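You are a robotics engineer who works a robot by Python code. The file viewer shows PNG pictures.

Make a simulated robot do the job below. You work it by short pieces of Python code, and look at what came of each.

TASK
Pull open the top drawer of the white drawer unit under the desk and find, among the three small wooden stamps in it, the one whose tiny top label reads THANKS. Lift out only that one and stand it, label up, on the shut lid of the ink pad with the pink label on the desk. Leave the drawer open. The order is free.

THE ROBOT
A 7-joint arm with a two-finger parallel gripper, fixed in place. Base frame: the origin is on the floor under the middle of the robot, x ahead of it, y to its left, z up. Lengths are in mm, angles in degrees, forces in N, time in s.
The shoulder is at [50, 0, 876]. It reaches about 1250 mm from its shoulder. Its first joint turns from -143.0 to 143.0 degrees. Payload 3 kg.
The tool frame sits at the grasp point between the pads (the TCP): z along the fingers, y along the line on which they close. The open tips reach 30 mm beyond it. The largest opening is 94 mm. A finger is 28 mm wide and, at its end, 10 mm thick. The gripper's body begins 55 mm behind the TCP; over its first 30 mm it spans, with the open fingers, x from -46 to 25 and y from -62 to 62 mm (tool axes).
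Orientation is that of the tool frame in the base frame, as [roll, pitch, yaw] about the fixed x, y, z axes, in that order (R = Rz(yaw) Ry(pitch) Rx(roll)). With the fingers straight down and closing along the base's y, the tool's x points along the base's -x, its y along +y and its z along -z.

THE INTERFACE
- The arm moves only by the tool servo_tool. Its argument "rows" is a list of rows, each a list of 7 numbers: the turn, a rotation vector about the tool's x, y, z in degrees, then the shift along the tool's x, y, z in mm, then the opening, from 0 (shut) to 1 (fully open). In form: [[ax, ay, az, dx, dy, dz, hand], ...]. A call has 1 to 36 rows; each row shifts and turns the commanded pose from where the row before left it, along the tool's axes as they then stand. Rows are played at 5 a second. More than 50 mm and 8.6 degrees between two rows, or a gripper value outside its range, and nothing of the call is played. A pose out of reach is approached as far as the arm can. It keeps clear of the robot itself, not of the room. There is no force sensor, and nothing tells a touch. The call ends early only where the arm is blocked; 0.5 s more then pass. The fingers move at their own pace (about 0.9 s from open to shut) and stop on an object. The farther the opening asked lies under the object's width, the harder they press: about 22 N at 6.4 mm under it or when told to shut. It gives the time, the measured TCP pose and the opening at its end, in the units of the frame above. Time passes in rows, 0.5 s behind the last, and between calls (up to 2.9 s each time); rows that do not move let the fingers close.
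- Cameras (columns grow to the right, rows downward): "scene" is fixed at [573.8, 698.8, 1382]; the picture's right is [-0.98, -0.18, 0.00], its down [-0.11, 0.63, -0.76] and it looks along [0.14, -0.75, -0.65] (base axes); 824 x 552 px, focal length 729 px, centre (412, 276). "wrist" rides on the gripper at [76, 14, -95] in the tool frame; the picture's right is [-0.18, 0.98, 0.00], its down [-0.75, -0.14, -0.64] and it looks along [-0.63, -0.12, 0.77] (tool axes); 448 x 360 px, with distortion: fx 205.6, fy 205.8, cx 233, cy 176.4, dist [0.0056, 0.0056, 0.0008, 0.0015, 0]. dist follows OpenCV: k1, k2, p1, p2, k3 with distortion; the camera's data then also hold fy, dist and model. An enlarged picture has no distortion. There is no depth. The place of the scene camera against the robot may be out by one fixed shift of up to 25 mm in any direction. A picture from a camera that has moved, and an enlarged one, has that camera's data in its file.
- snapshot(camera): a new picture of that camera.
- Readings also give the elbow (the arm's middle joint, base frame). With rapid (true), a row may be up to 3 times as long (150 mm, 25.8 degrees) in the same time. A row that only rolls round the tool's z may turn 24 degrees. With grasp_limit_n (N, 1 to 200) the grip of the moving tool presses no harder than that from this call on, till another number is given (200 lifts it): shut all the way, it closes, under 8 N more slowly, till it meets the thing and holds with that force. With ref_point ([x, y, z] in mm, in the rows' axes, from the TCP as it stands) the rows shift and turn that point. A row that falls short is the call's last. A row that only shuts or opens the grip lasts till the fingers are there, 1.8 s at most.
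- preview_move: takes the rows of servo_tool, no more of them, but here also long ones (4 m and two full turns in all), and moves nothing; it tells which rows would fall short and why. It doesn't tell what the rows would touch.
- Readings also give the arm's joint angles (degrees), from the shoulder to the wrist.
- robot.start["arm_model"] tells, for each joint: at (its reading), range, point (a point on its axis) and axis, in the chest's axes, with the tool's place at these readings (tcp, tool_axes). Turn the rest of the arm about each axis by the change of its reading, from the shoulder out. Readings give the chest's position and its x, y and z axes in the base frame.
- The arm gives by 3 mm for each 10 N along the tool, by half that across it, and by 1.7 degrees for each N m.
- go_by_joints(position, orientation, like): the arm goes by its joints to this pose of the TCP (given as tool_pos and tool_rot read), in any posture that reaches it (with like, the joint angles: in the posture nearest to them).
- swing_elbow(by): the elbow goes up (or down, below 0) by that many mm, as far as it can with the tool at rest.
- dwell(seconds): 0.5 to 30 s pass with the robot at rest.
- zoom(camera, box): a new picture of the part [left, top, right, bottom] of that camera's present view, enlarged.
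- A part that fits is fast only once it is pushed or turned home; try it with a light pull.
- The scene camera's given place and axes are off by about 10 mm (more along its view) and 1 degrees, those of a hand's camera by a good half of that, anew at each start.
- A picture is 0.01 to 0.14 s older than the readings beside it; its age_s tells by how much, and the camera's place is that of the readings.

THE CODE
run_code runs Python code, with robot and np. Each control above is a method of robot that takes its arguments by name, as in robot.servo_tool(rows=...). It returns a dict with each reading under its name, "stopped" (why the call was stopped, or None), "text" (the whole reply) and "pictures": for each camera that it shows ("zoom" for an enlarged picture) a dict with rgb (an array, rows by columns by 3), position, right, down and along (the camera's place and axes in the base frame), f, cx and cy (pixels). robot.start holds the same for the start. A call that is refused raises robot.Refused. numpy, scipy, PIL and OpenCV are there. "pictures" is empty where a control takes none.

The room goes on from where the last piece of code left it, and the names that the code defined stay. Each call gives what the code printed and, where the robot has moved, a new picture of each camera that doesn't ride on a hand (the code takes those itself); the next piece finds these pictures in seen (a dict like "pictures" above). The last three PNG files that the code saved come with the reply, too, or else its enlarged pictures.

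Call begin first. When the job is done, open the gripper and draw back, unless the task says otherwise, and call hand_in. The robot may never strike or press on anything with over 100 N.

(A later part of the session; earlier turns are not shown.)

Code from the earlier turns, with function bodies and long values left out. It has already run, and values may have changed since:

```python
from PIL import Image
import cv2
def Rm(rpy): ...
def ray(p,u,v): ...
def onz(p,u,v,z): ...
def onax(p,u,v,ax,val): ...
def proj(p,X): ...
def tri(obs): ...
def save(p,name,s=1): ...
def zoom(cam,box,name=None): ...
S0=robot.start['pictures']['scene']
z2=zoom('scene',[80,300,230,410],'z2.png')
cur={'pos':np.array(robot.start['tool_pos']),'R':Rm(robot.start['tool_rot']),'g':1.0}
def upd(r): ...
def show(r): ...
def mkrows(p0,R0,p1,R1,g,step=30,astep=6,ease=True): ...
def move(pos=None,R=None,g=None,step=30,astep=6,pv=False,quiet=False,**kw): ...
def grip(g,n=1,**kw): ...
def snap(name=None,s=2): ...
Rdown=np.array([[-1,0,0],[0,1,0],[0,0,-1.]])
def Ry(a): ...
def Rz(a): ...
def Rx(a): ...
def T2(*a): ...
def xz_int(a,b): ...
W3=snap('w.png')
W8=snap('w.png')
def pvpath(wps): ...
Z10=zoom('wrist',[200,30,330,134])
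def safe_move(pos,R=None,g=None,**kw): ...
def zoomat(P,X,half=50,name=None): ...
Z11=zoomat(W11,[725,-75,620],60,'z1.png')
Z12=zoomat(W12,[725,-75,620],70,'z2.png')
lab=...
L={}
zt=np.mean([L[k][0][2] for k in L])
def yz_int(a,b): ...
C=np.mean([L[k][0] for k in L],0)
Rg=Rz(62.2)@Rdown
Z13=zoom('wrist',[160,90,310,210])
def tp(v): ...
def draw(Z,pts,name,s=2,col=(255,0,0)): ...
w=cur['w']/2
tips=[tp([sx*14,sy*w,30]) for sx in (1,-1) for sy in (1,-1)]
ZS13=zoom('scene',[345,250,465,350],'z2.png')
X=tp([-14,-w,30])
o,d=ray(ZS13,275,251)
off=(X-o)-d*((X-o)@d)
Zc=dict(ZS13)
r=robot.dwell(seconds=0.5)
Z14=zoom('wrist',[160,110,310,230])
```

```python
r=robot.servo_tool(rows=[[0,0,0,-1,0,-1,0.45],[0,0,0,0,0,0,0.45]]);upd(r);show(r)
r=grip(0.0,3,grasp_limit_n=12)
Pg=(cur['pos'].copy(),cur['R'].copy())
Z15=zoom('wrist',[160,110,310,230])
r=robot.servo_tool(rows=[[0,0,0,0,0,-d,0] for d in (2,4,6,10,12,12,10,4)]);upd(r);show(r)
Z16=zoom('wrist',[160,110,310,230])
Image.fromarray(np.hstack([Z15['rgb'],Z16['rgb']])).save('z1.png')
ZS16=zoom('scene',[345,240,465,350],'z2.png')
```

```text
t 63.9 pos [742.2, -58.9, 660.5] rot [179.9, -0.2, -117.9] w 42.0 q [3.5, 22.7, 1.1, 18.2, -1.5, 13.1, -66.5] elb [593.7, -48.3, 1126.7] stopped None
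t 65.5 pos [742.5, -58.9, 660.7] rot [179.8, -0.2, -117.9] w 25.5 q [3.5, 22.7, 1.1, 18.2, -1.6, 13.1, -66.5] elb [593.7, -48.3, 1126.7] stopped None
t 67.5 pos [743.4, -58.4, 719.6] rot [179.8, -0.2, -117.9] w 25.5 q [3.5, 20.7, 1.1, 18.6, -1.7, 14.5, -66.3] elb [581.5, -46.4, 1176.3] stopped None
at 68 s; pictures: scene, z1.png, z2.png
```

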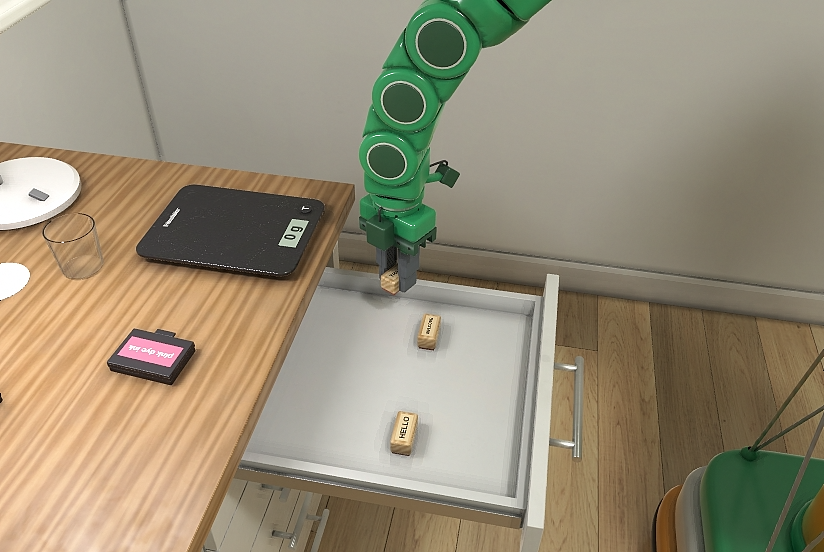

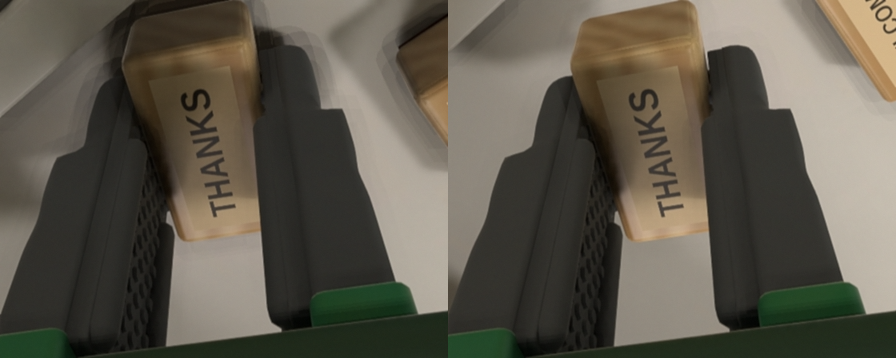

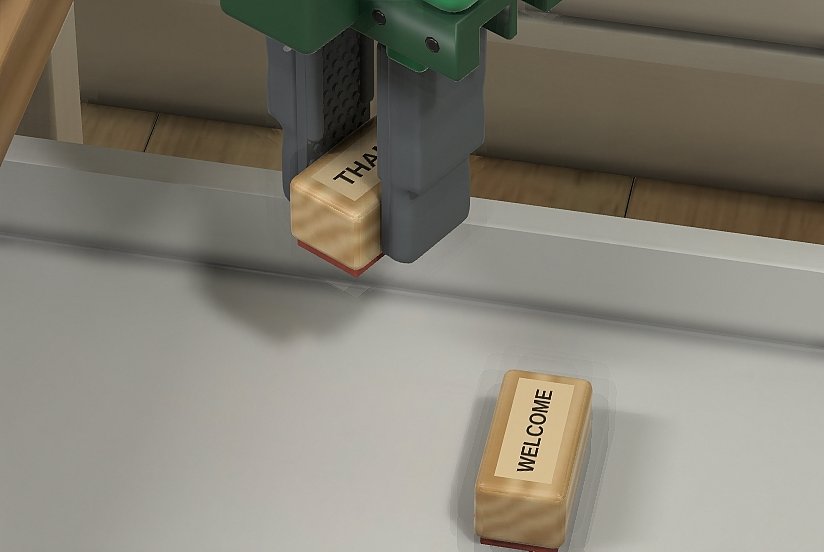

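```python
print('lamp',T2((W3,143,293),(W8,235,215)),T2((W3,175,325),(W8,255,240)),T2((W3,10,495),(W8,178,322)))
z2c=dict(z2);z2c['position']=z2['position']+off
for z in (760,770,780):
    print(z,[onz(z2c,u,v,z) for u,v in [(305,142),(607,209),(483,386),(169,313)]])
safe_move([743,-58,880],Rg,step=25)
safe_move([800,120,880],Rz(20)@Rdown,step=25,astep=5)
r=robot.dwell(seconds=0.5);upd(r)
W17=snap('w.png')
```

```text
lamp (array([1237.06,  238.68, 1170.22]), [2.8, 2.8]) (array([1227.52,  296.24, 1151.42]), [2.1, 2.1]) (array([ 936.12,  303.01, 1172.75]), [2.5, 2.5])
760 [array([1018.69,  164.16,  760.  ]), array([939.53, 172.41, 760.  ]), array([944.42, 228.8 , 760.  ]), array([1023.26,  220.81,  760.  ])]
770 [array([1011.5 ,  173.29,  770.  ]), array([933.65, 181.4 , 770.  ]), array([938.46, 236.86, 770.  ]), array([1015.99,  229.  ,  770.  ])]
780 [array([1004.31,  182.41,  780.  ]), array([927.77, 190.39, 780.  ]), array([932.5 , 244.91, 780.  ]), array([1008.73,  237.19,  780.  ])]
t 69.6 pos [742.5, -58.7, 880.3] rot [179.9, -0.2, -117.9] w 25.5 q [3.3, 16.2, 1.3, 18.1, -2.2, 19.8, -66.2] elb [533.0, -42.7, 1295.6] stopped None
t 72.3 pos [801.5, 118.5, 880.5] rot [179.9, 0.4, -160.1] w 25.5 q [-2.4, 19.3, -5.1, 12.9, 5.9, 23.3, -10.9] elb [570.5, 79.5, 1259.2] stopped None
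at 73 s; pictures: scene, w.png
```

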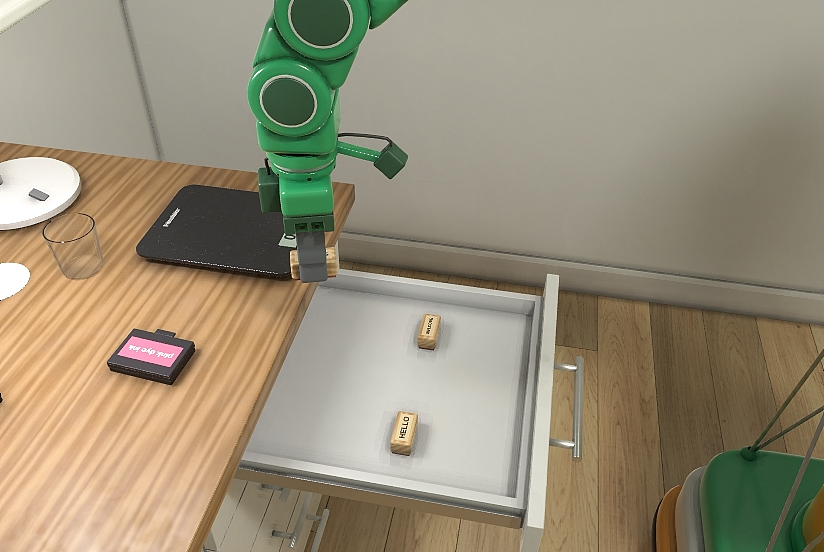

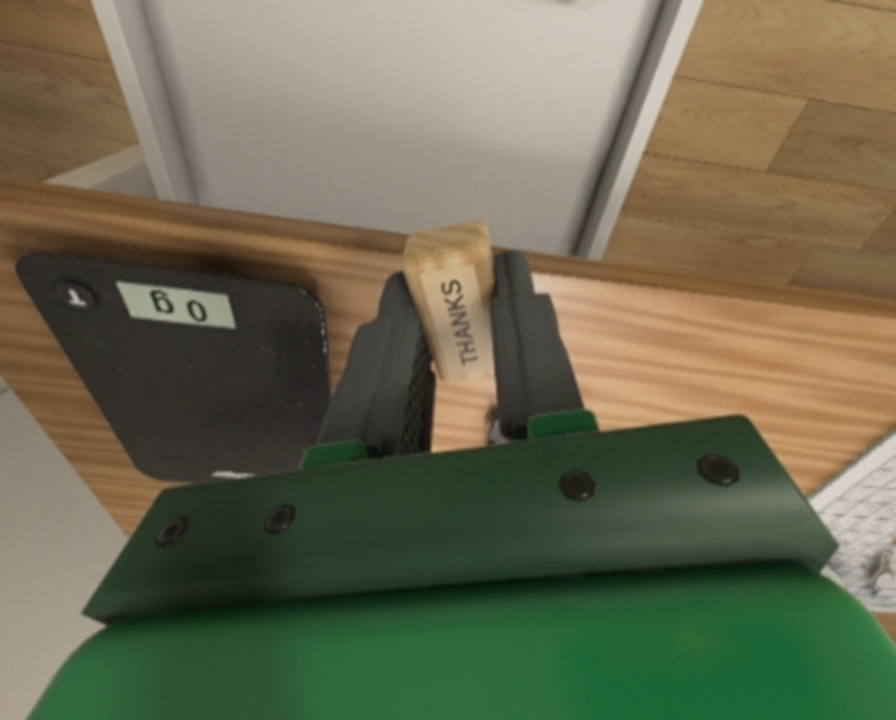

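```python
a=cv2.resize(W3['rgb'][110:290,0:160],None,fx=4,fy=4,interpolation=cv2.INTER_CUBIC)
b=cv2.resize(W8['rgb'][0:180,40:200],None,fx=4,fy=4,interpolation=cv2.INTER_CUBIC)
Image.fromarray(np.hstack([a,b])).save('z1.png')
ZL=zoom('scene',[0,0,180,120],'z2.png')
Sc=dict(S0);Sc['position']=S0['position']+off
for X in [(936,303,1172),(936,245,1172),(1237,238,1170),(1000,240,1170)]: print(X,proj(Sc,X))
```

```text
(936, 303, 1172) [-0.29 41.89]
(936, 245, 1172) [48.08 10.33]
(1237, 238, 1170) [-296.32  -15.24]
(1000, 240, 1170) [-26.4    4.97]
at 73 s; pictures: z1.png, z2.png
```

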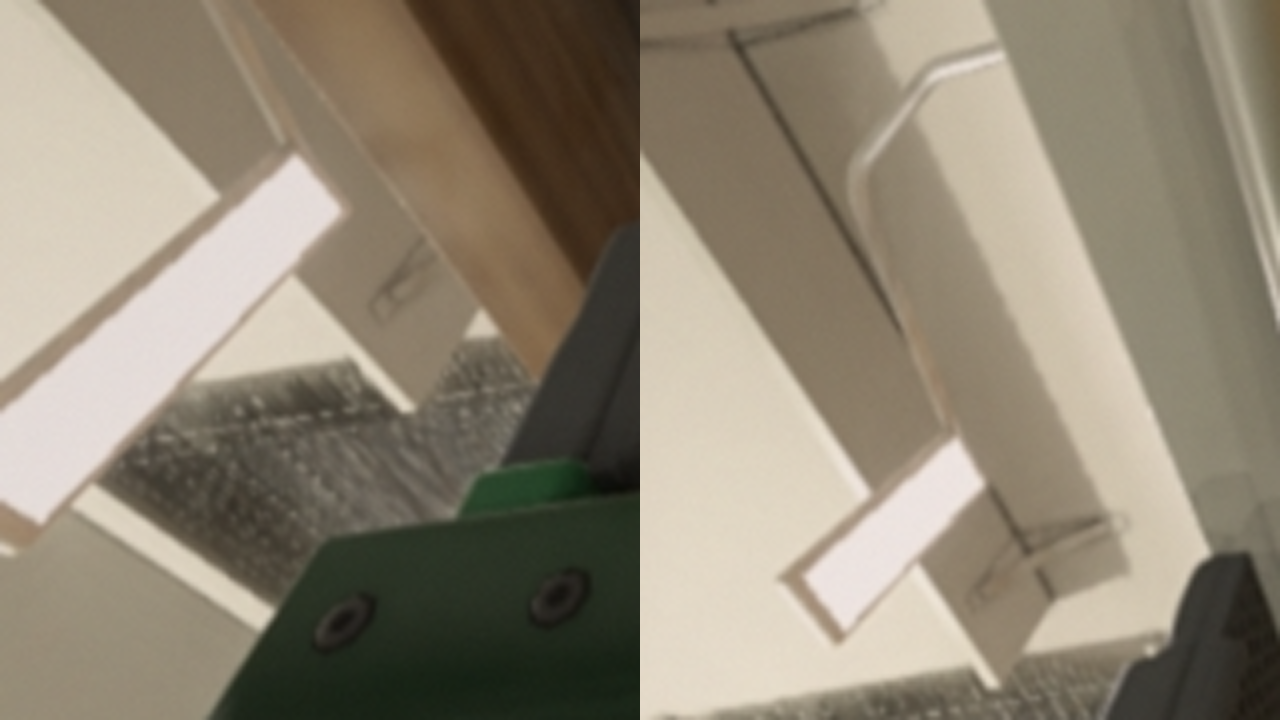

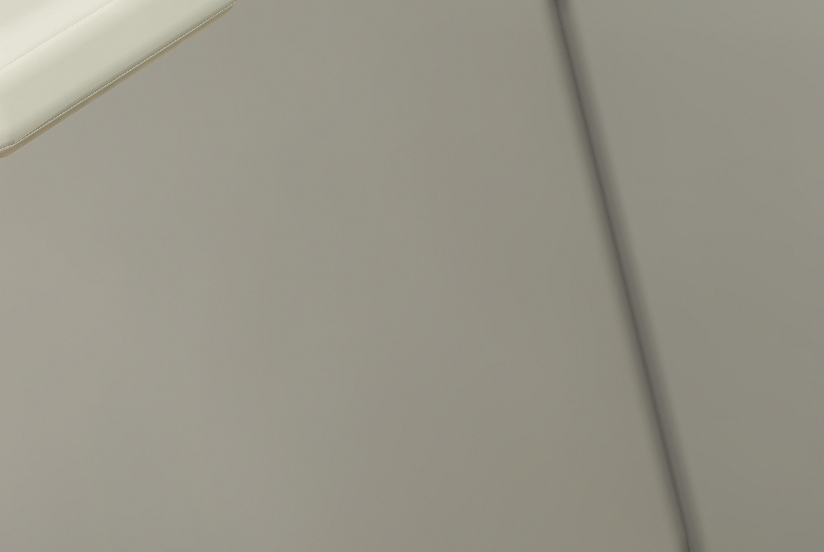

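```python
Rp=Rz(-5)@Rdown
safe_move([810,120,832],Rp,step=15,astep=5)
safe_move([935,135,830],Rp,step=20)
r=robot.dwell(seconds=0.5);upd(r)
W18=snap('w.png');Z18=zoomat(W18,[972,205,770],75,'z1.png')
```

```text
t 74.4 pos [807.0, 120.0, 833.4] rot [-179.9, -0.1, 175.2] w 25.5 q [-2.7, 20.7, -4.9, 12.8, 5.0, 22.3, 14.2] elb [584.5, 83.1, 1221.7] stopped None
Traceback (most recent call last):
  File "code31", line 4, in <module>
    safe_move([935,135,830],Rp,step=20)
    ~~~~~~~~~^^^^^^^^^^^^^^^^^^^^^^^^^^
  File "code24", line 5, in safe_move
    if 'every row is in reach' not in t: raise RuntimeError(t)
                                         ^^^^^^^^^^^^^^^^^^^^^
RuntimeError: would fall short: row 3 (row 3: the arm can't take that pose from this posture; short by 25.0 mm and 0.0 degrees; no clear posture reaches the last pose from here; it does with the tool turned by [10.0, -12.0, 0.0] degrees about the base axes)
at 74 s; pictures: scene
```

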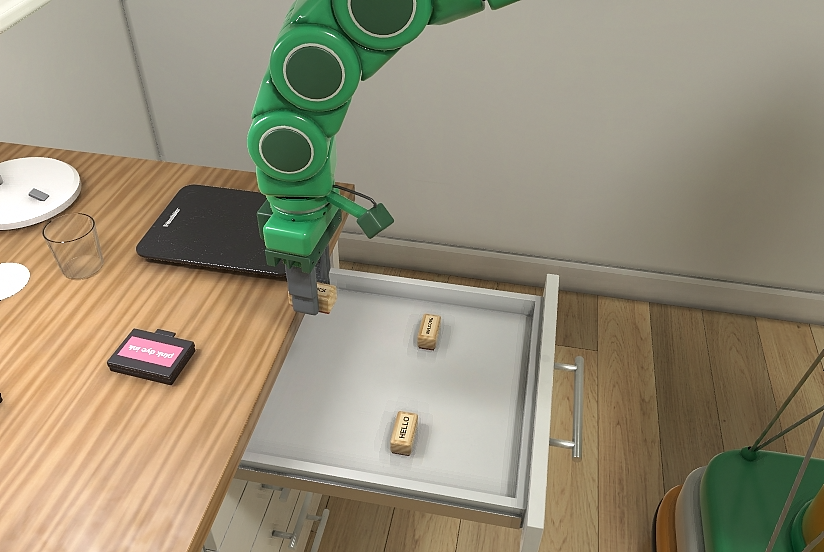

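```python
for yaw in (12,0):
  for t in (15,20,25,30,35,40):
    R=Rz(yaw)@Ry(-t)@Rdown
    print(yaw,t,end=' ')
    pvpath([([830,150,840],R),([975,207,840],R),([975,207,795],R),([995,210,795],R)])
```

```text
12 15 [2, 6, 7, 8] would fall short: row 6, 7, 8 (row 6: the arm can't take that pose from this posture; short by 12.0 mm and 0.0 degrees; no clear posture reaches the last pose from here; it does with the tool turned by [12.0, -8.0, 3.0] degrees about the base axes)
12 20 [3, 7, 8, 9] would fall short: row 9 (row 9: the arm can't take that pose from this posture; short by 10.0 mm and 0.0 degrees; no clear posture reaches the last pose from here; it does with the tool turned by [12.0, -8.0, 4.0] degrees about the base axes)
12 25 [3, 7, 8, 9] every row is in reach
12 30 [3, 7, 8, 9] every row is in reach
12 35 [4, 8, 9, 10] every row is in reach
12 40 [4, 8, 9, 10] every row is in reach
0 15 [2, 6, 7, 8] would fall short: row 6, 8 (row 6: the arm can't take that pose from this posture; short by 14.0 mm and 0.0 degrees; no clear posture reaches the last pose from here; it does with the tool turned by [10.0, -11.0, 3.0] degrees about the base axes)
0 20 [2, 6, 7, 8] would fall short: row 8 (row 8: the arm can't take that pose from this posture; short by 12.0 mm and 0.0 degrees; no clear posture reaches the last pose from here; it does with the tool turned by [10.0, -11.0, 4.0] degrees about the base axes)
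0 25 [3, 7, 8, 9] every row is in reach
0 30 [3, 7, 8, 9] every row is in reach
0 35 [3, 7, 8, 9] every row is in reach
0 40 [4, 8, 9, 10] every row is in reach
at 74 s; pictures: scene
```

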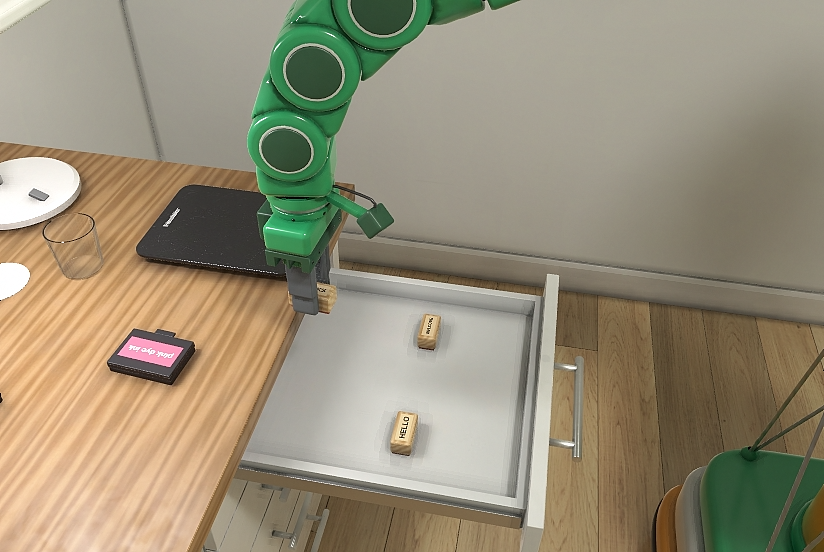

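```python
R0g=Pg[1]
# keep the same lean as at the grasp, only yawed
yawg=np.degrees(np.arctan2(-R0g[1,0],-R0g[0,0]));print(yawg)
Rset=Rz(0-yawg)@R0g
safe_move([750,70,830],Rset,step=20,astep=4)
safe_move([750,70,672],Rset,step=20)
r=robot.dwell(seconds=0.5);upd(r);show(r)
W19=snap('w.png')
ZS19=zoom('scene',[320,290,470,410],'z2.png')
```

```text
62.09999999999998
t 75.9 pos [753.0, 71.0, 829.9] rot [179.7, -0.4, 179.8] w 25.5 q [-2.0, 17.8, -3.3, 17.8, 5.2, 18.5, 4.7] elb [554.3, 51.9, 1254.8] stopped None
t 78.3 pos [749.8, 69.5, 670.0] rot [179.6, 0.0, -179.9] w 25.5 q [-1.7, 22.6, -3.5, 17.8, 4.6, 13.6, 4.6] elb [594.4, 55.7, 1132.5] stopped None
t 78.8 pos [749.8, 69.6, 670.0] rot [179.6, 0.0, -179.8] w 25.5 q [-1.7, 22.6, -3.5, 17.8, 4.6, 13.6, 4.6] elb [592.2, 55.4, 1130.4] stopped None
at 79 s; pictures: scene, w.png, z2.png
```

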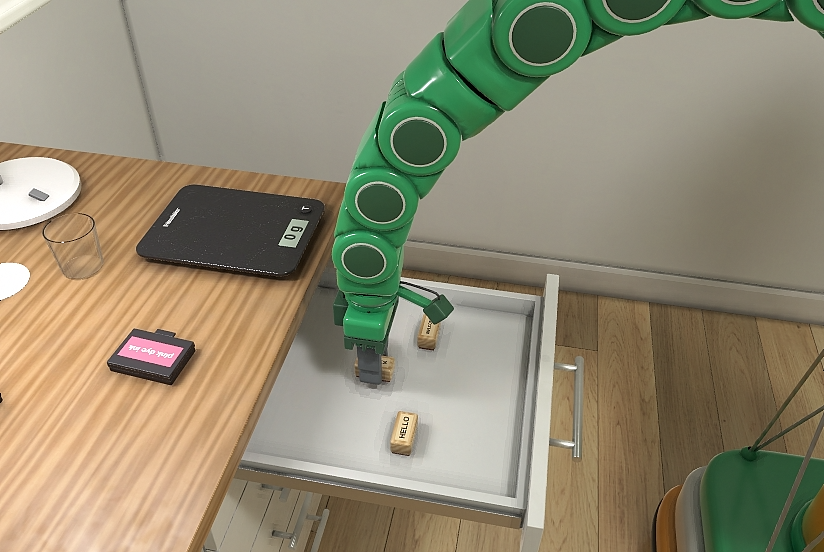

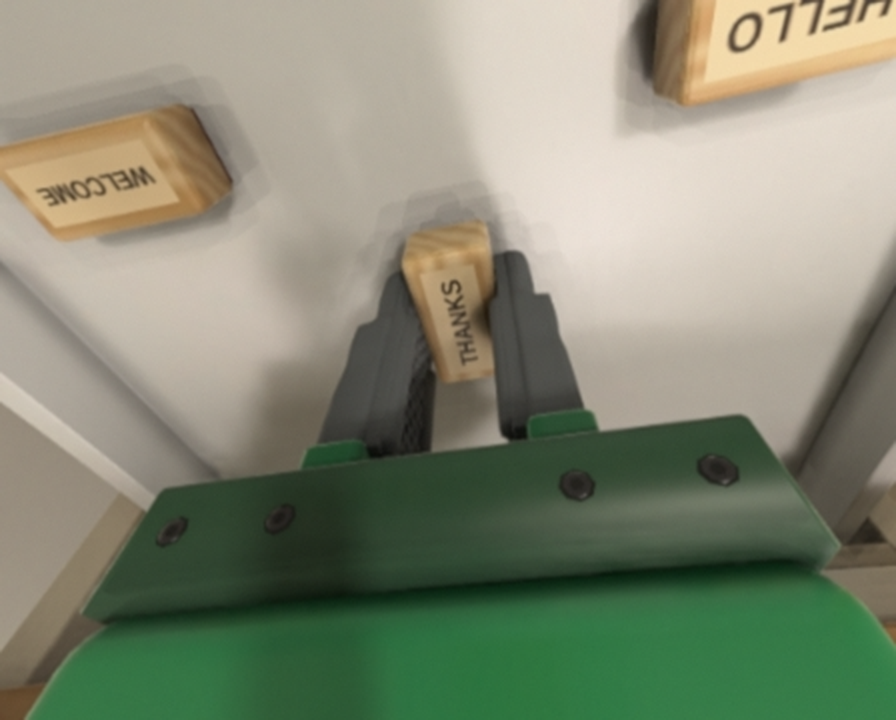

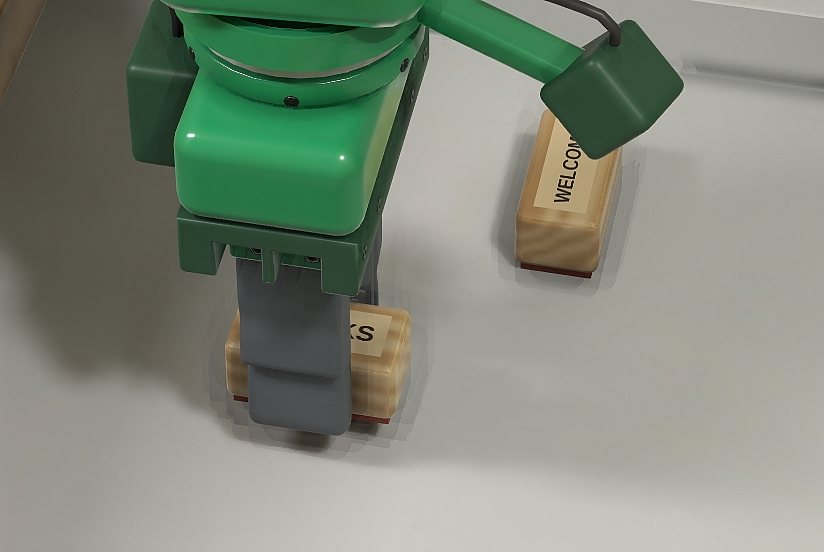

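```python
r=robot.servo_tool(rows=[[0,0,0,0,0,d,0] for d in (2,3,2,1.5,1,0)]);upd(r);show(r)
grip(0.47,2)
Z20=zoom('wrist',[160,110,310,230])
safe_move(cur['pos']+[0,0,35],cur['R'],step=10)
Rt=Ry(-30)@Rdown
safe_move([725,70,695],Rt,step=10,astep=4)
r=robot.dwell(seconds=0.5);upd(r);show(r)
W21=snap('w.png');Z21=zoomat(W21,[750,70,645],60,'z1.png')
ZS21=zoom('scene',[320,290,470,410],'z2.png')
```

```text
t 80.3 pos [747.2, 69.7, 661.0] rot [179.6, 0.0, -179.8] w 25.5 q [-1.6, 22.8, -3.5, 17.8, 4.5, 13.4, 4.6] elb [598.0, 56.2, 1126.0] stopped None
t 81.1 pos [747.3, 69.7, 660.8] rot [179.6, 0.0, -179.9] w 44.2 q [-1.6, 22.9, -3.5, 17.8, 4.5, 13.4, 4.6] elb [598.0, 56.2, 1126.0] stopped None
t 82.6 pos [747.4, 69.9, 697.9] rot [179.6, 0.0, -179.8] w 44.2 q [-1.9, 21.5, -3.4, 18.2, 4.8, 14.1, 4.4] elb [589.4, 53.1, 1153.2] stopped None
t 85.0 pos [725.9, 69.2, 693.4] rot [-180.0, 30.0, 179.7] w 44.2 q [-5.0, 18.4, -4.0, 27.9, 6.9, -5.5, 5.9] elb [531.2, 78.3, 1159.4] stopped None
t 85.5 pos [726.1, 69.4, 693.5] rot [-179.8, 30.0, 179.9] w 44.2 q [-5.0, 18.4, -4.1, 27.8, 7.0, -5.5, 5.9] elb [531.2, 78.3, 1159.4] stopped None
at 85 s; pictures: scene, w.png, z1.png, z2.png
```

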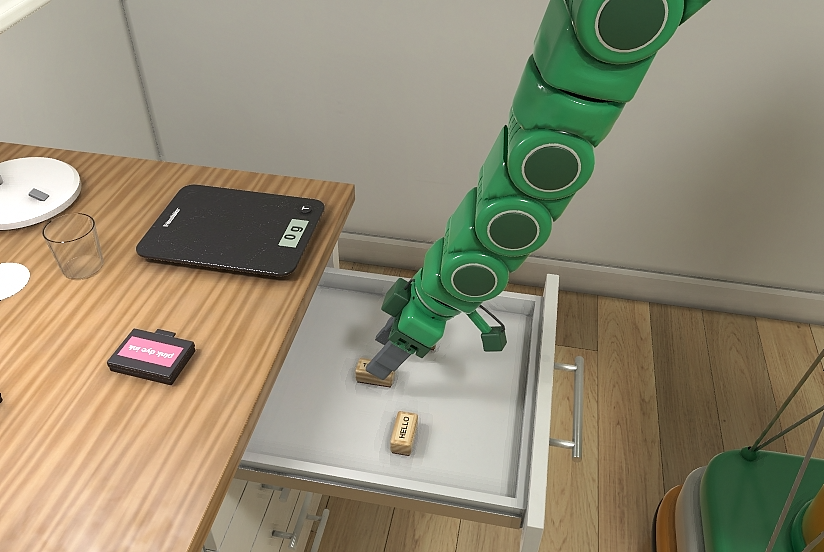

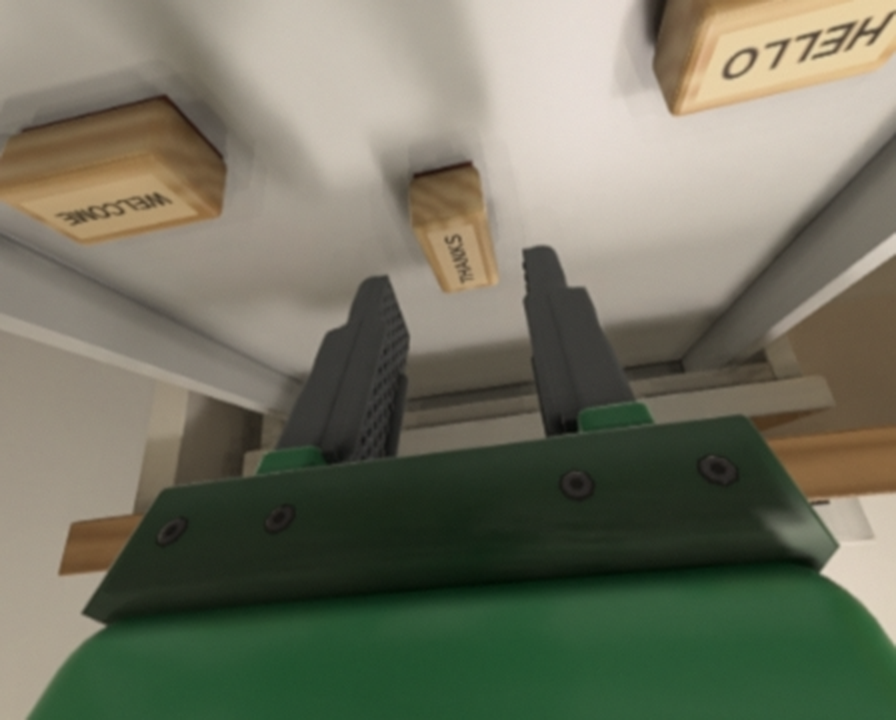

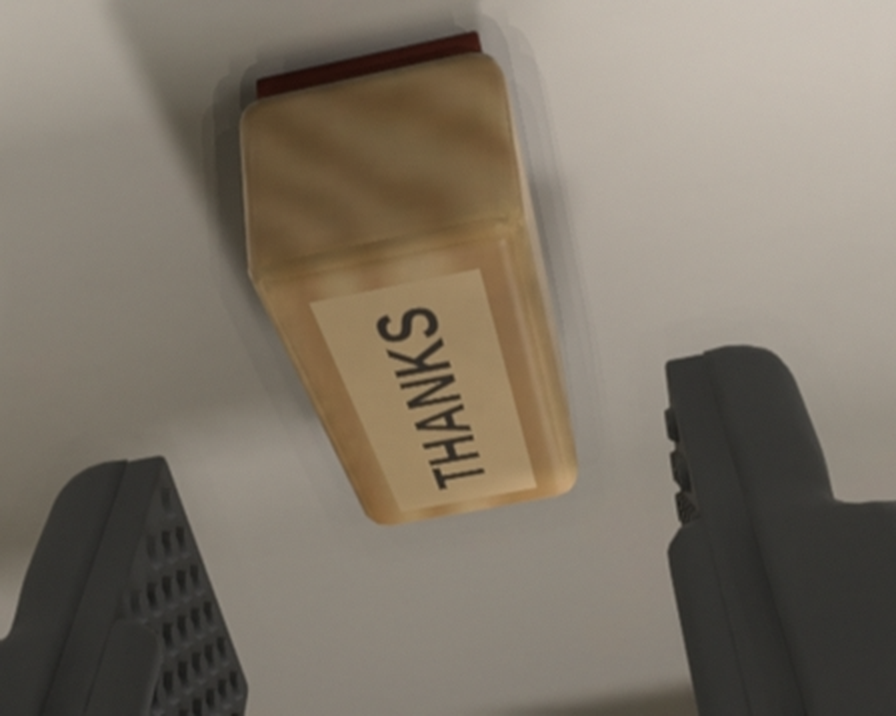

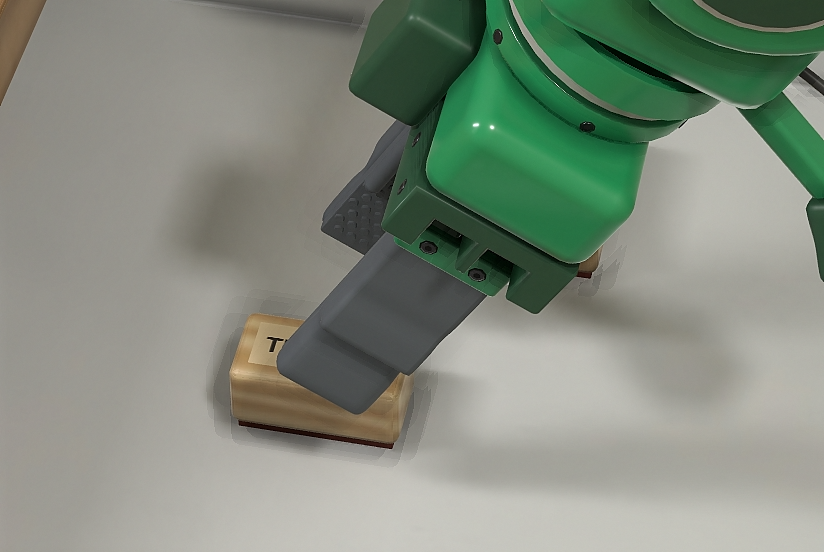

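```python
pts=[onz(Z21,u/2,v/2,649) for u,v in [(309,303),(479,268),(537,488),(403,510)]]
print(pts,np.mean(pts,0))
print([onz(Z21,u/2,v/2,622.5) for u,v in [(257,80),(477,32)]])
safe_move([737,70,672],Rt,step=7)
safe_move([737.5,70,660.5],Rt,step=4)
r=robot.dwell(seconds=0.5);upd(r);show(r)
Z22=zoom('wrist',[160,110,310,230]);save(Z22,'z1.png',2)
ZS22=zoom('scene',[320,290,520,420],'z2.png')
```

```text
[array([730.34,  59.53, 649.  ]), array([729.72,  75.95, 649.  ]), array([771.79,  76.57, 649.  ]), array([771.84,  60.36, 649.  ])] [750.92  68.1  649.  ]
[array([728.96,  56.08, 622.5 ]), array([728.45,  78.5 , 622.5 ])]
t 87.1 pos [738.1, 70.2, 671.9] rot [-179.8, 30.0, 179.9] w 44.2 q [-4.3, 19.6, -4.6, 26.9, 7.5, -5.4, 5.9] elb [542.7, 78.6, 1139.7] stopped None
t 88.3 pos [736.6, 70.2, 661.2] rot [-179.9, 30.1, -179.7] w 44.2 q [-4.4, 20.0, -4.4, 26.9, 6.9, -5.8, 5.7] elb [543.8, 78.4, 1133.9] stopped None
t 88.8 pos [736.7, 70.3, 661.0] rot [-179.9, 30.1, -179.7] w 44.2 q [-4.4, 20.0, -4.4, 26.8, 7.0, -5.8, 5.7] elb [545.5, 75.2, 1126.7] stopped None
at 89 s; pictures: scene, z1.png, z2.png
```

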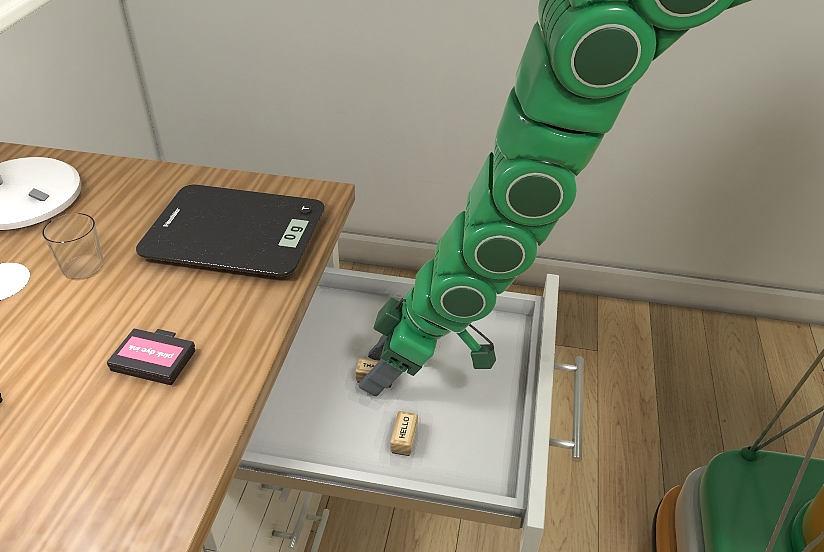

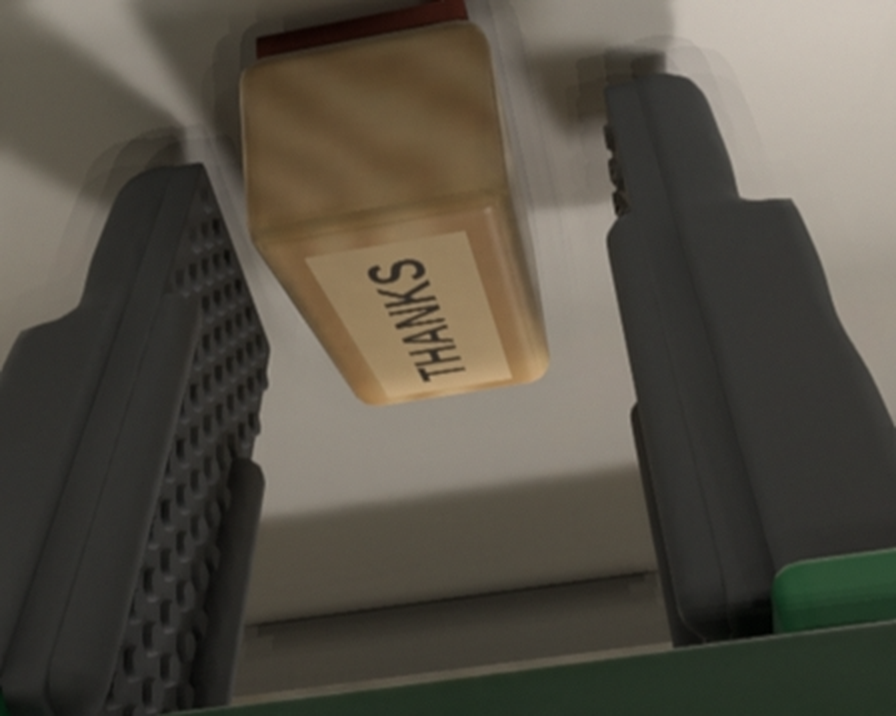

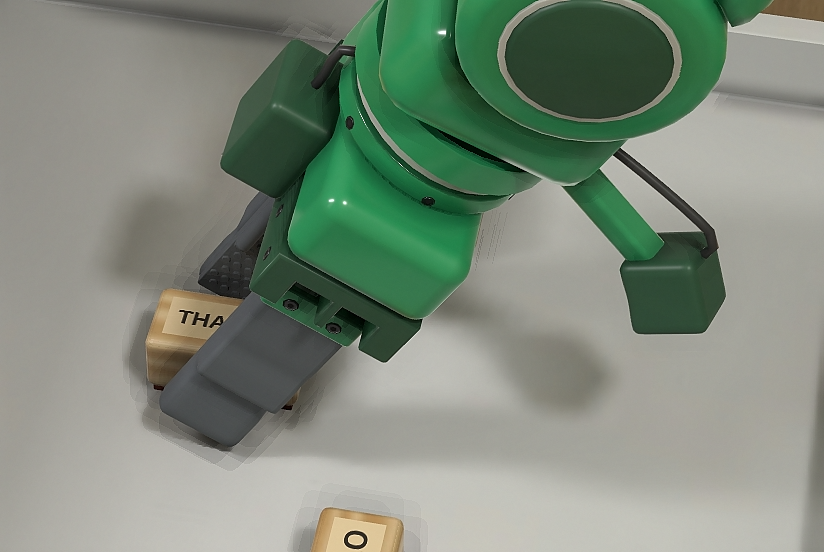

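```python
def nudge(d,n=2,g=None):
    g=cur['g'] if g is None else g
    v=cur['R'].T@np.array(d,float)/n
    r=robot.servo_tool(rows=[[0,0,0,*[float(x) for x in v],g]]*n+[[0,0,0,0,0,0,g]]);upd(r);show(r);return r
nudge([3,-1.5,-0.5])
r=grip(0.0,3,grasp_limit_n=12)
Pg=(cur['pos'].copy(),cur['R'].copy())
Z23=zoom('wrist',[160,100,310,220])
nudge([0,0,8],3);nudge([0,0,50],6)
Z24=zoom('wrist',[160,100,310,220])
Image.fromarray(np.hstack([Z23['rgb'],Z24['rgb']])).resize((1344,537),Image.LANCZOS).save('z1.png')
ZS24=zoom('scene',[320,290,470,410],'z2.png')
```

```text
t 89.6 pos [739.8, 69.5, 661.0] rot [-179.9, 30.1, -179.7] w 44.2 q [-4.1, 20.2, -4.4, 26.6, 6.8, -5.6, 5.5] elb [545.0, 75.4, 1129.7] stopped None
t 91.1 pos [739.9, 69.2, 661.2] rot [179.7, 29.9, 179.9] w 25.7 q [-4.3, 20.2, -3.9, 26.6, 6.1, -5.5, 5.5] elb [547.9, 70.2, 1132.0] stopped None
t 92.1 pos [738.8, 69.7, 669.5] rot [179.7, 29.9, -180.0] w 25.7 q [-4.4, 19.8, -3.7, 26.8, 6.0, -5.4, 5.5] elb [545.7, 71.1, 1137.4] stopped None
t 93.7 pos [741.0, 69.5, 718.9] rot [179.7, 29.9, -180.0] w 25.7 q [-4.8, 17.8, -3.4, 27.2, 5.5, -4.0, 5.4] elb [530.2, 71.1, 1181.9] stopped None
at 94 s; pictures: scene, z1.png, z2.png
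```

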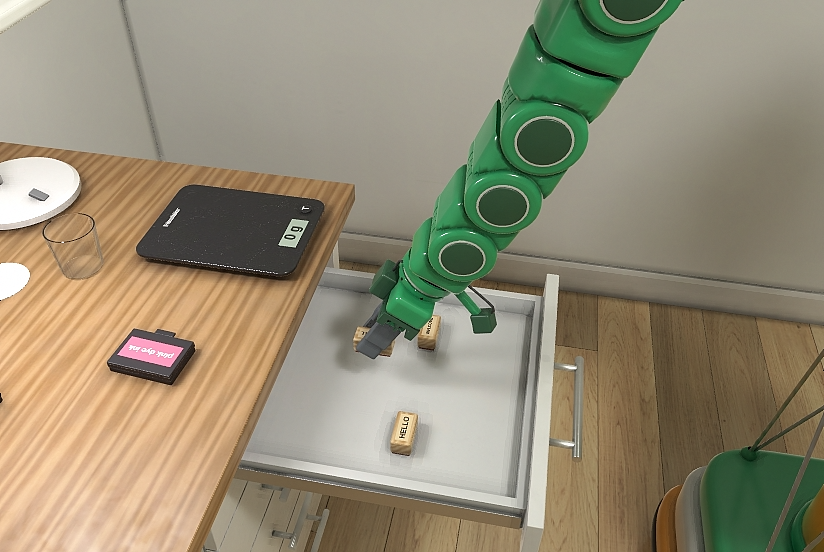

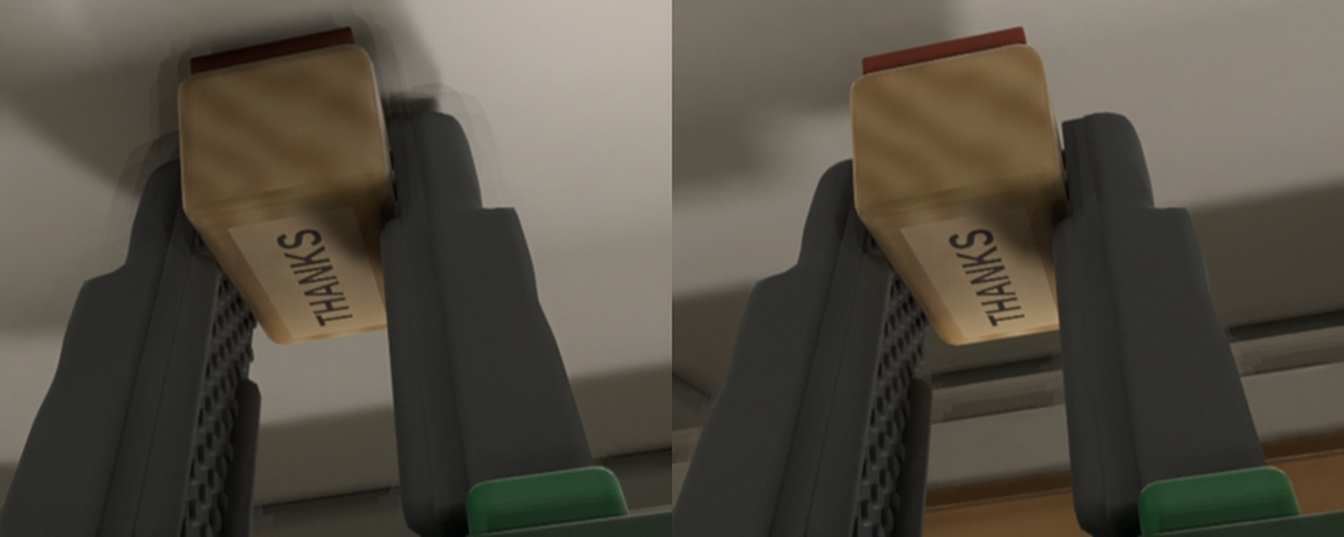

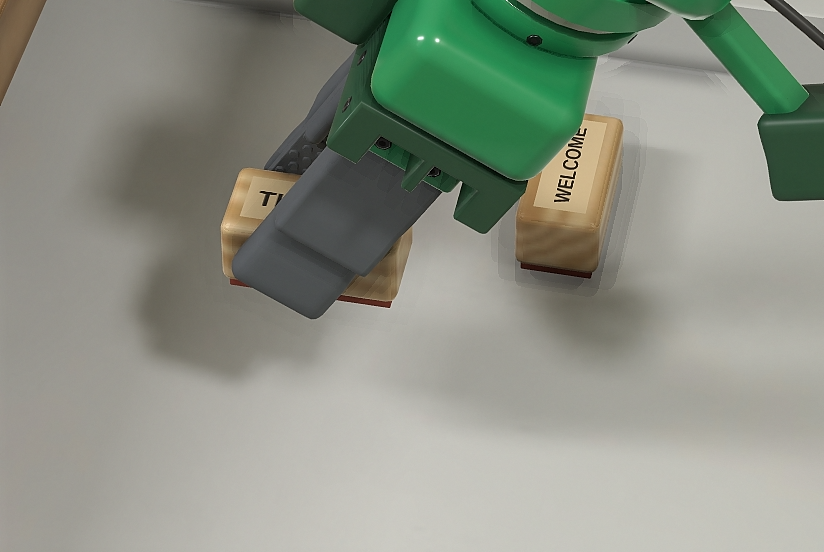

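```python
Rt=Pg[1]
safe_move([741,70,850],Rt,step=22)
safe_move([930,140,850],Rt,step=22)
r=robot.dwell(seconds=0.5);upd(r)
W25=snap('w.png');Z25=zoomat(W25,[972,205,770],60,'z1.png')
safe_move([930,290,850],Rt,step=22)
r=robot.dwell(seconds=0.5);upd(r)
W26=snap();Z26=zoomat(W26,[972,205,770],60,'z2.png')
```

```text
t 95.6 pos [740.4, 68.7, 849.7] rot [179.7, 29.8, -180.0] w 25.7 q [-5.0, 13.0, -3.1, 27.4, 5.1, 0.6, 5.0] elb [482.5, 66.4, 1285.4] stopped None
t 98.4 pos [930.5, 141.6, 850.7] rot [179.7, 30.1, 179.9] w 25.7 q [4.2, 21.3, -11.7, 12.7, 1.2, 11.6, 18.6] elb [580.5, 96.5, 1197.2] stopped None
t 101.0 pos [927.5, 289.4, 849.9] rot [179.7, 30.1, -180.0] w 25.7 q [-0.7, 24.2, -14.8, 7.6, -8.5, 16.2, 35.3] elb [580.6, 185.9, 1160.4] stopped None
at 102 s; pictures: scene, w.png, z1.png, z2.png
```

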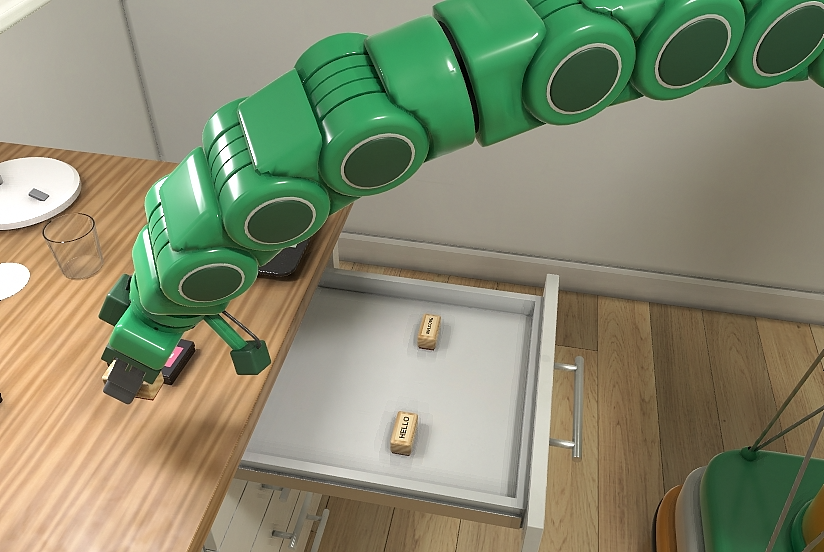

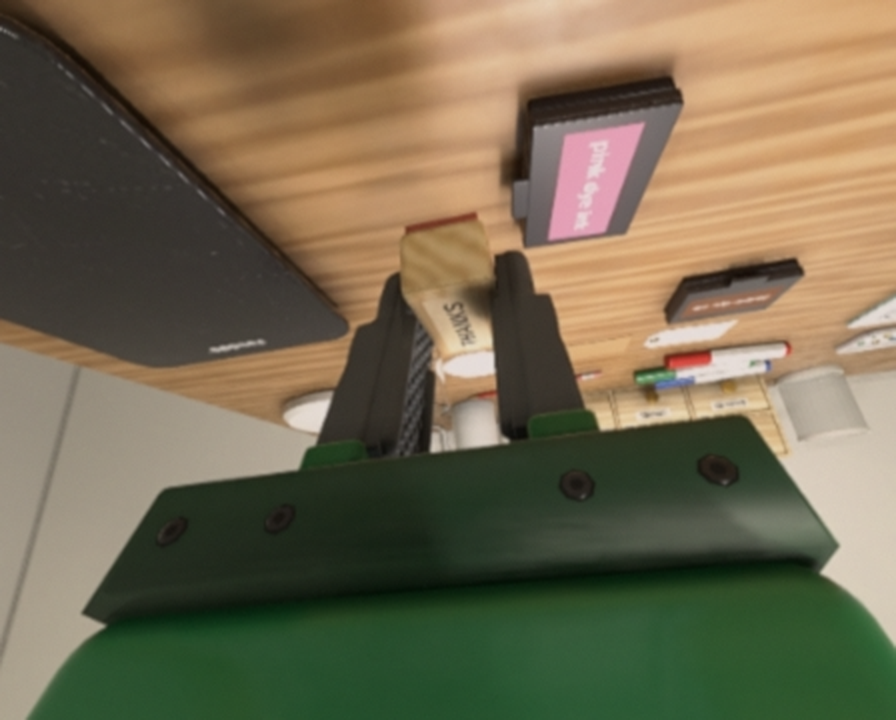

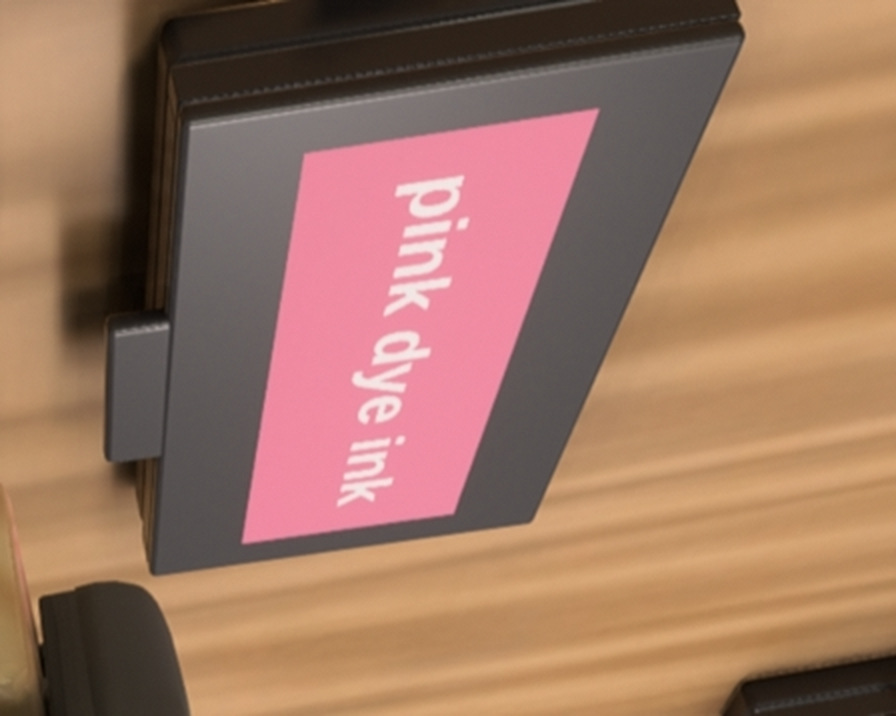

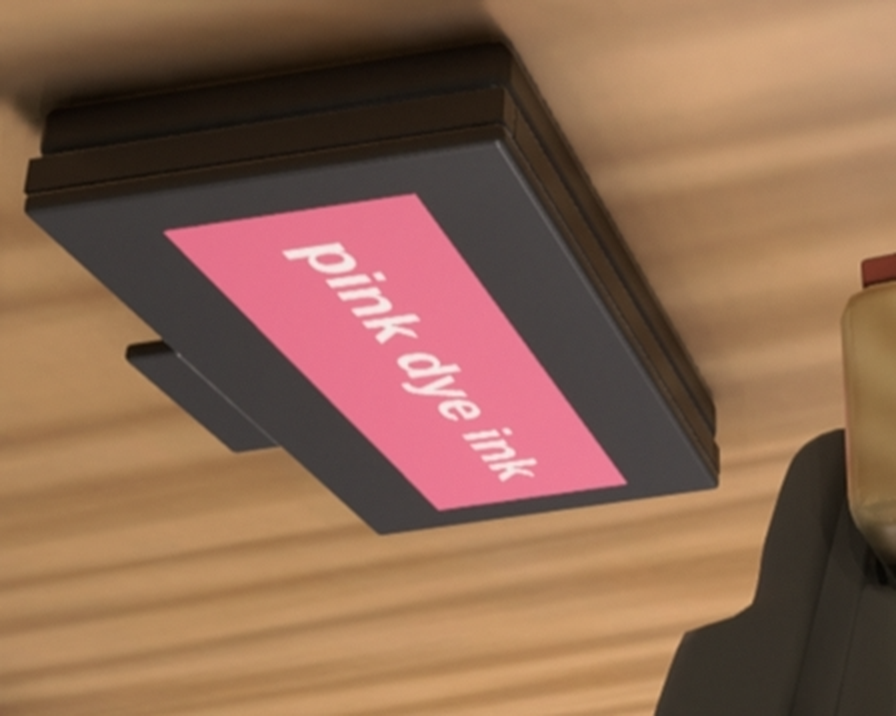

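```python
cs=[((304,154),(163,231),(555,241)),((599,107),(415,194),(488,337)),((454,514),(627,484),(223,275)),((242,544),(440,510),(296,183))]
PP=[]
for a,b,c in cs:
    X,e=T2((Z25,*a),(Z26,*b));PP.append(X);print(X,e,tri([(Z25,a[0]/2,a[1]/2),(Z26,b[0]/2,b[1]/2),(z2c,*c)]))
PC=np.mean(PP,0);print(PC,np.degrees(np.arctan2(*(PP[3]+PP[2]-PP[0]-PP[1])[1::-1])))
print('desk',T2((Z25,165,20),(Z26,47,112)))
# stamp in hand at grasp
print([onz(Z23,u/1.5,v/1.5,622.5) for u,v in [(191,59),(351,26)]],[onz(Z23,u/1.5,v/1.5,649) for u,v in [(228,228),(355,208)]],Pg[0])
```

```text
[941.77 186.52 766.71] [1.1, 1.1] (array([943.79, 186.75, 764.79]), [1.3, 2.0, 1.6])
[943.82 216.41 766.45] [1.3, 1.3] (array([946.24, 216.94, 764.31]), [1.6, 2.1, 1.6])
[1009.4   211.82  767.42] [1.2, 1.2] (array([1012.09,  211.99,  765.86]), [1.5, 1.6, 1.0])
[1007.74  181.94  767.36] [1.2, 1.2] (array([1009.72,  181.9 ,  766.11]), [1.3, 1.5, 0.8])
[975.68 199.17 766.98] -3.9831019642940793
desk (array([935.7 , 174.58, 751.76]), [1.2, 1.2])
[array([726.7 ,  56.75, 622.5 ]), array([726.05,  79.12, 622.5 ])] [array([727.24,  60.21, 649.  ]), array([727.45,  76.57, 649.  ])] [739.9  69.2 661.2]
at 102 s; pictures: none, as the robot has not moved
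```

```python
Rp=Rz(-4)@Pg[1]
safe_move([967,200.5,845],Rp,step=15)
safe_move([967,200.5,816],Rp,step=7)
r=robot.dwell(seconds=0.5);upd(r);show(r)
W27=snap();Z27=zoom('wrist',[150,70,320,206]);save(Z27,'z1.png',2)
ZS27=zoom('scene',[85,295,235,395],'z2.png');P27=(cur['pos'].copy(),cur['R'].copy())
```

```text
t 103.6 pos [967.3, 201.1, 843.2] rot [179.7, 29.6, 176.2] w 25.7 q [1.6, 25.3, -11.8, 6.5, -9.0, 16.9, 30.5] elb [607.3, 125.9, 1146.4] stopped None
t 105.2 pos [969.1, 202.1, 818.0] rot [179.7, 29.6, 175.6] w 25.7 q [1.3, 25.9, -11.6, 6.6, -10.6, 16.2, 32.1] elb [612.6, 131.6, 1128.0] stopped None
t 105.7 pos [969.0, 202.2, 817.8] rot [179.7, 29.6, 175.6] w 25.7 q [1.3, 25.9, -11.6, 6.6, -10.6, 16.2, 32.1] elb [609.2, 130.5, 1126.9] stopped None
at 106 s; pictures: scene, z1.png, z2.png
```

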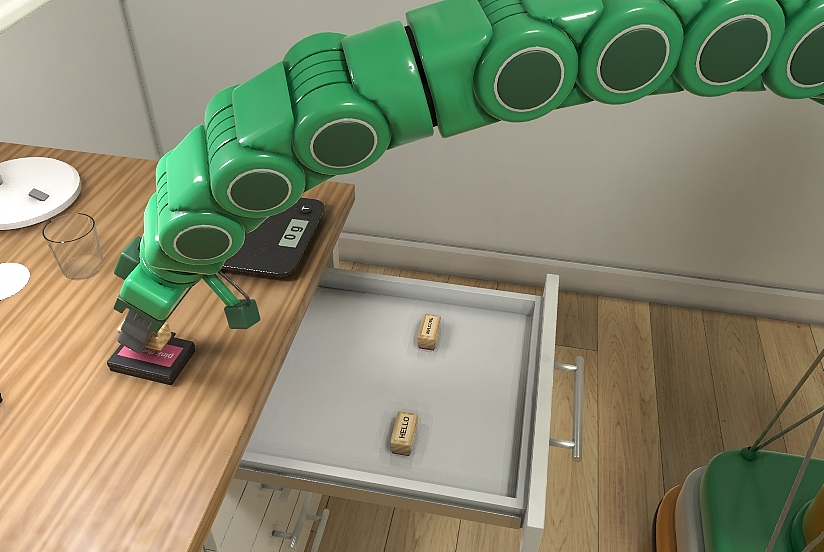

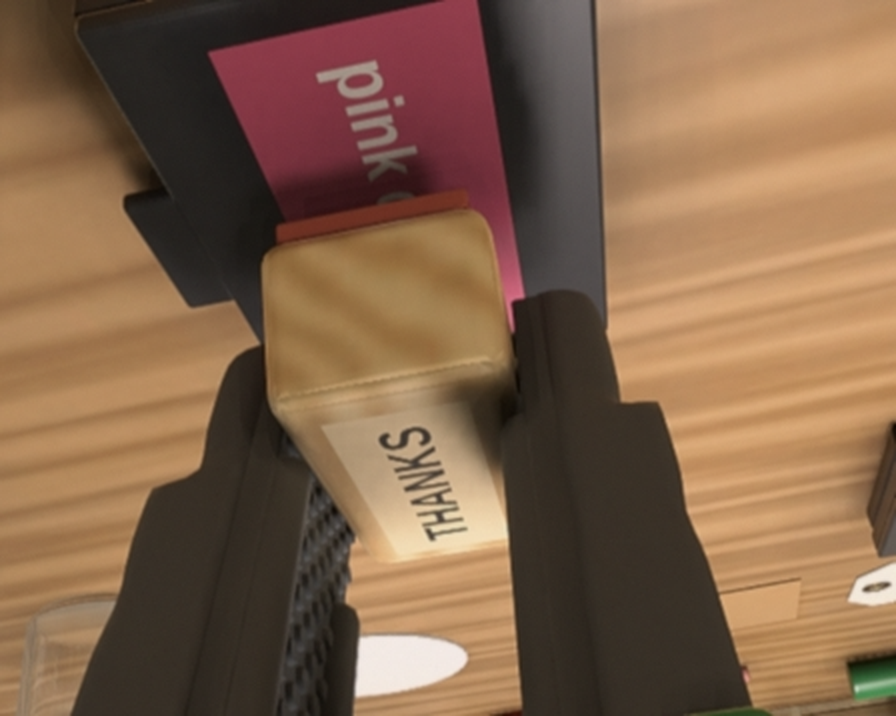

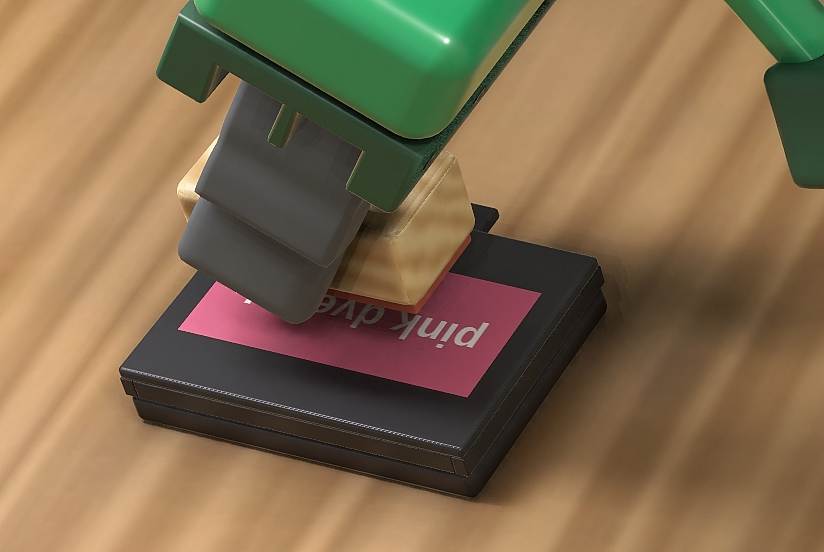

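```python
Zc=dict(ZS27);Zc['position']=ZS27['position']+off
a,e=tri([(Zc,541,293),(Z27,208/2,52/2)]);print('label',a,e)
b,e=tri([(Zc,417,314),(Z27,468/2,189/2)]);print('rubber +y',b,e)
c,e=tri([(Zc,471,240),(Z27,277/2,225/2)]);print('rubber -y',c,e)
print(b-a,c-a)
print(T2((Z25,304,154),(Z26,163,231),(Z27,208,52)))
```

```text
label [947.42 183.64 758.76] [0.4, 0.4]
rubber +y [957.88 210.95 778.43] [0.4, 0.4]
rubber -y [957.33 187.65 777.07] [0.0, 0.0]
[10.46 27.3  19.67] [ 9.91  4.01 18.31]
(array([941.32, 186.58, 766.51]), [0.7, 1.6, 0.9])
at 106 s; pictures: none, as the robot has not moved
```

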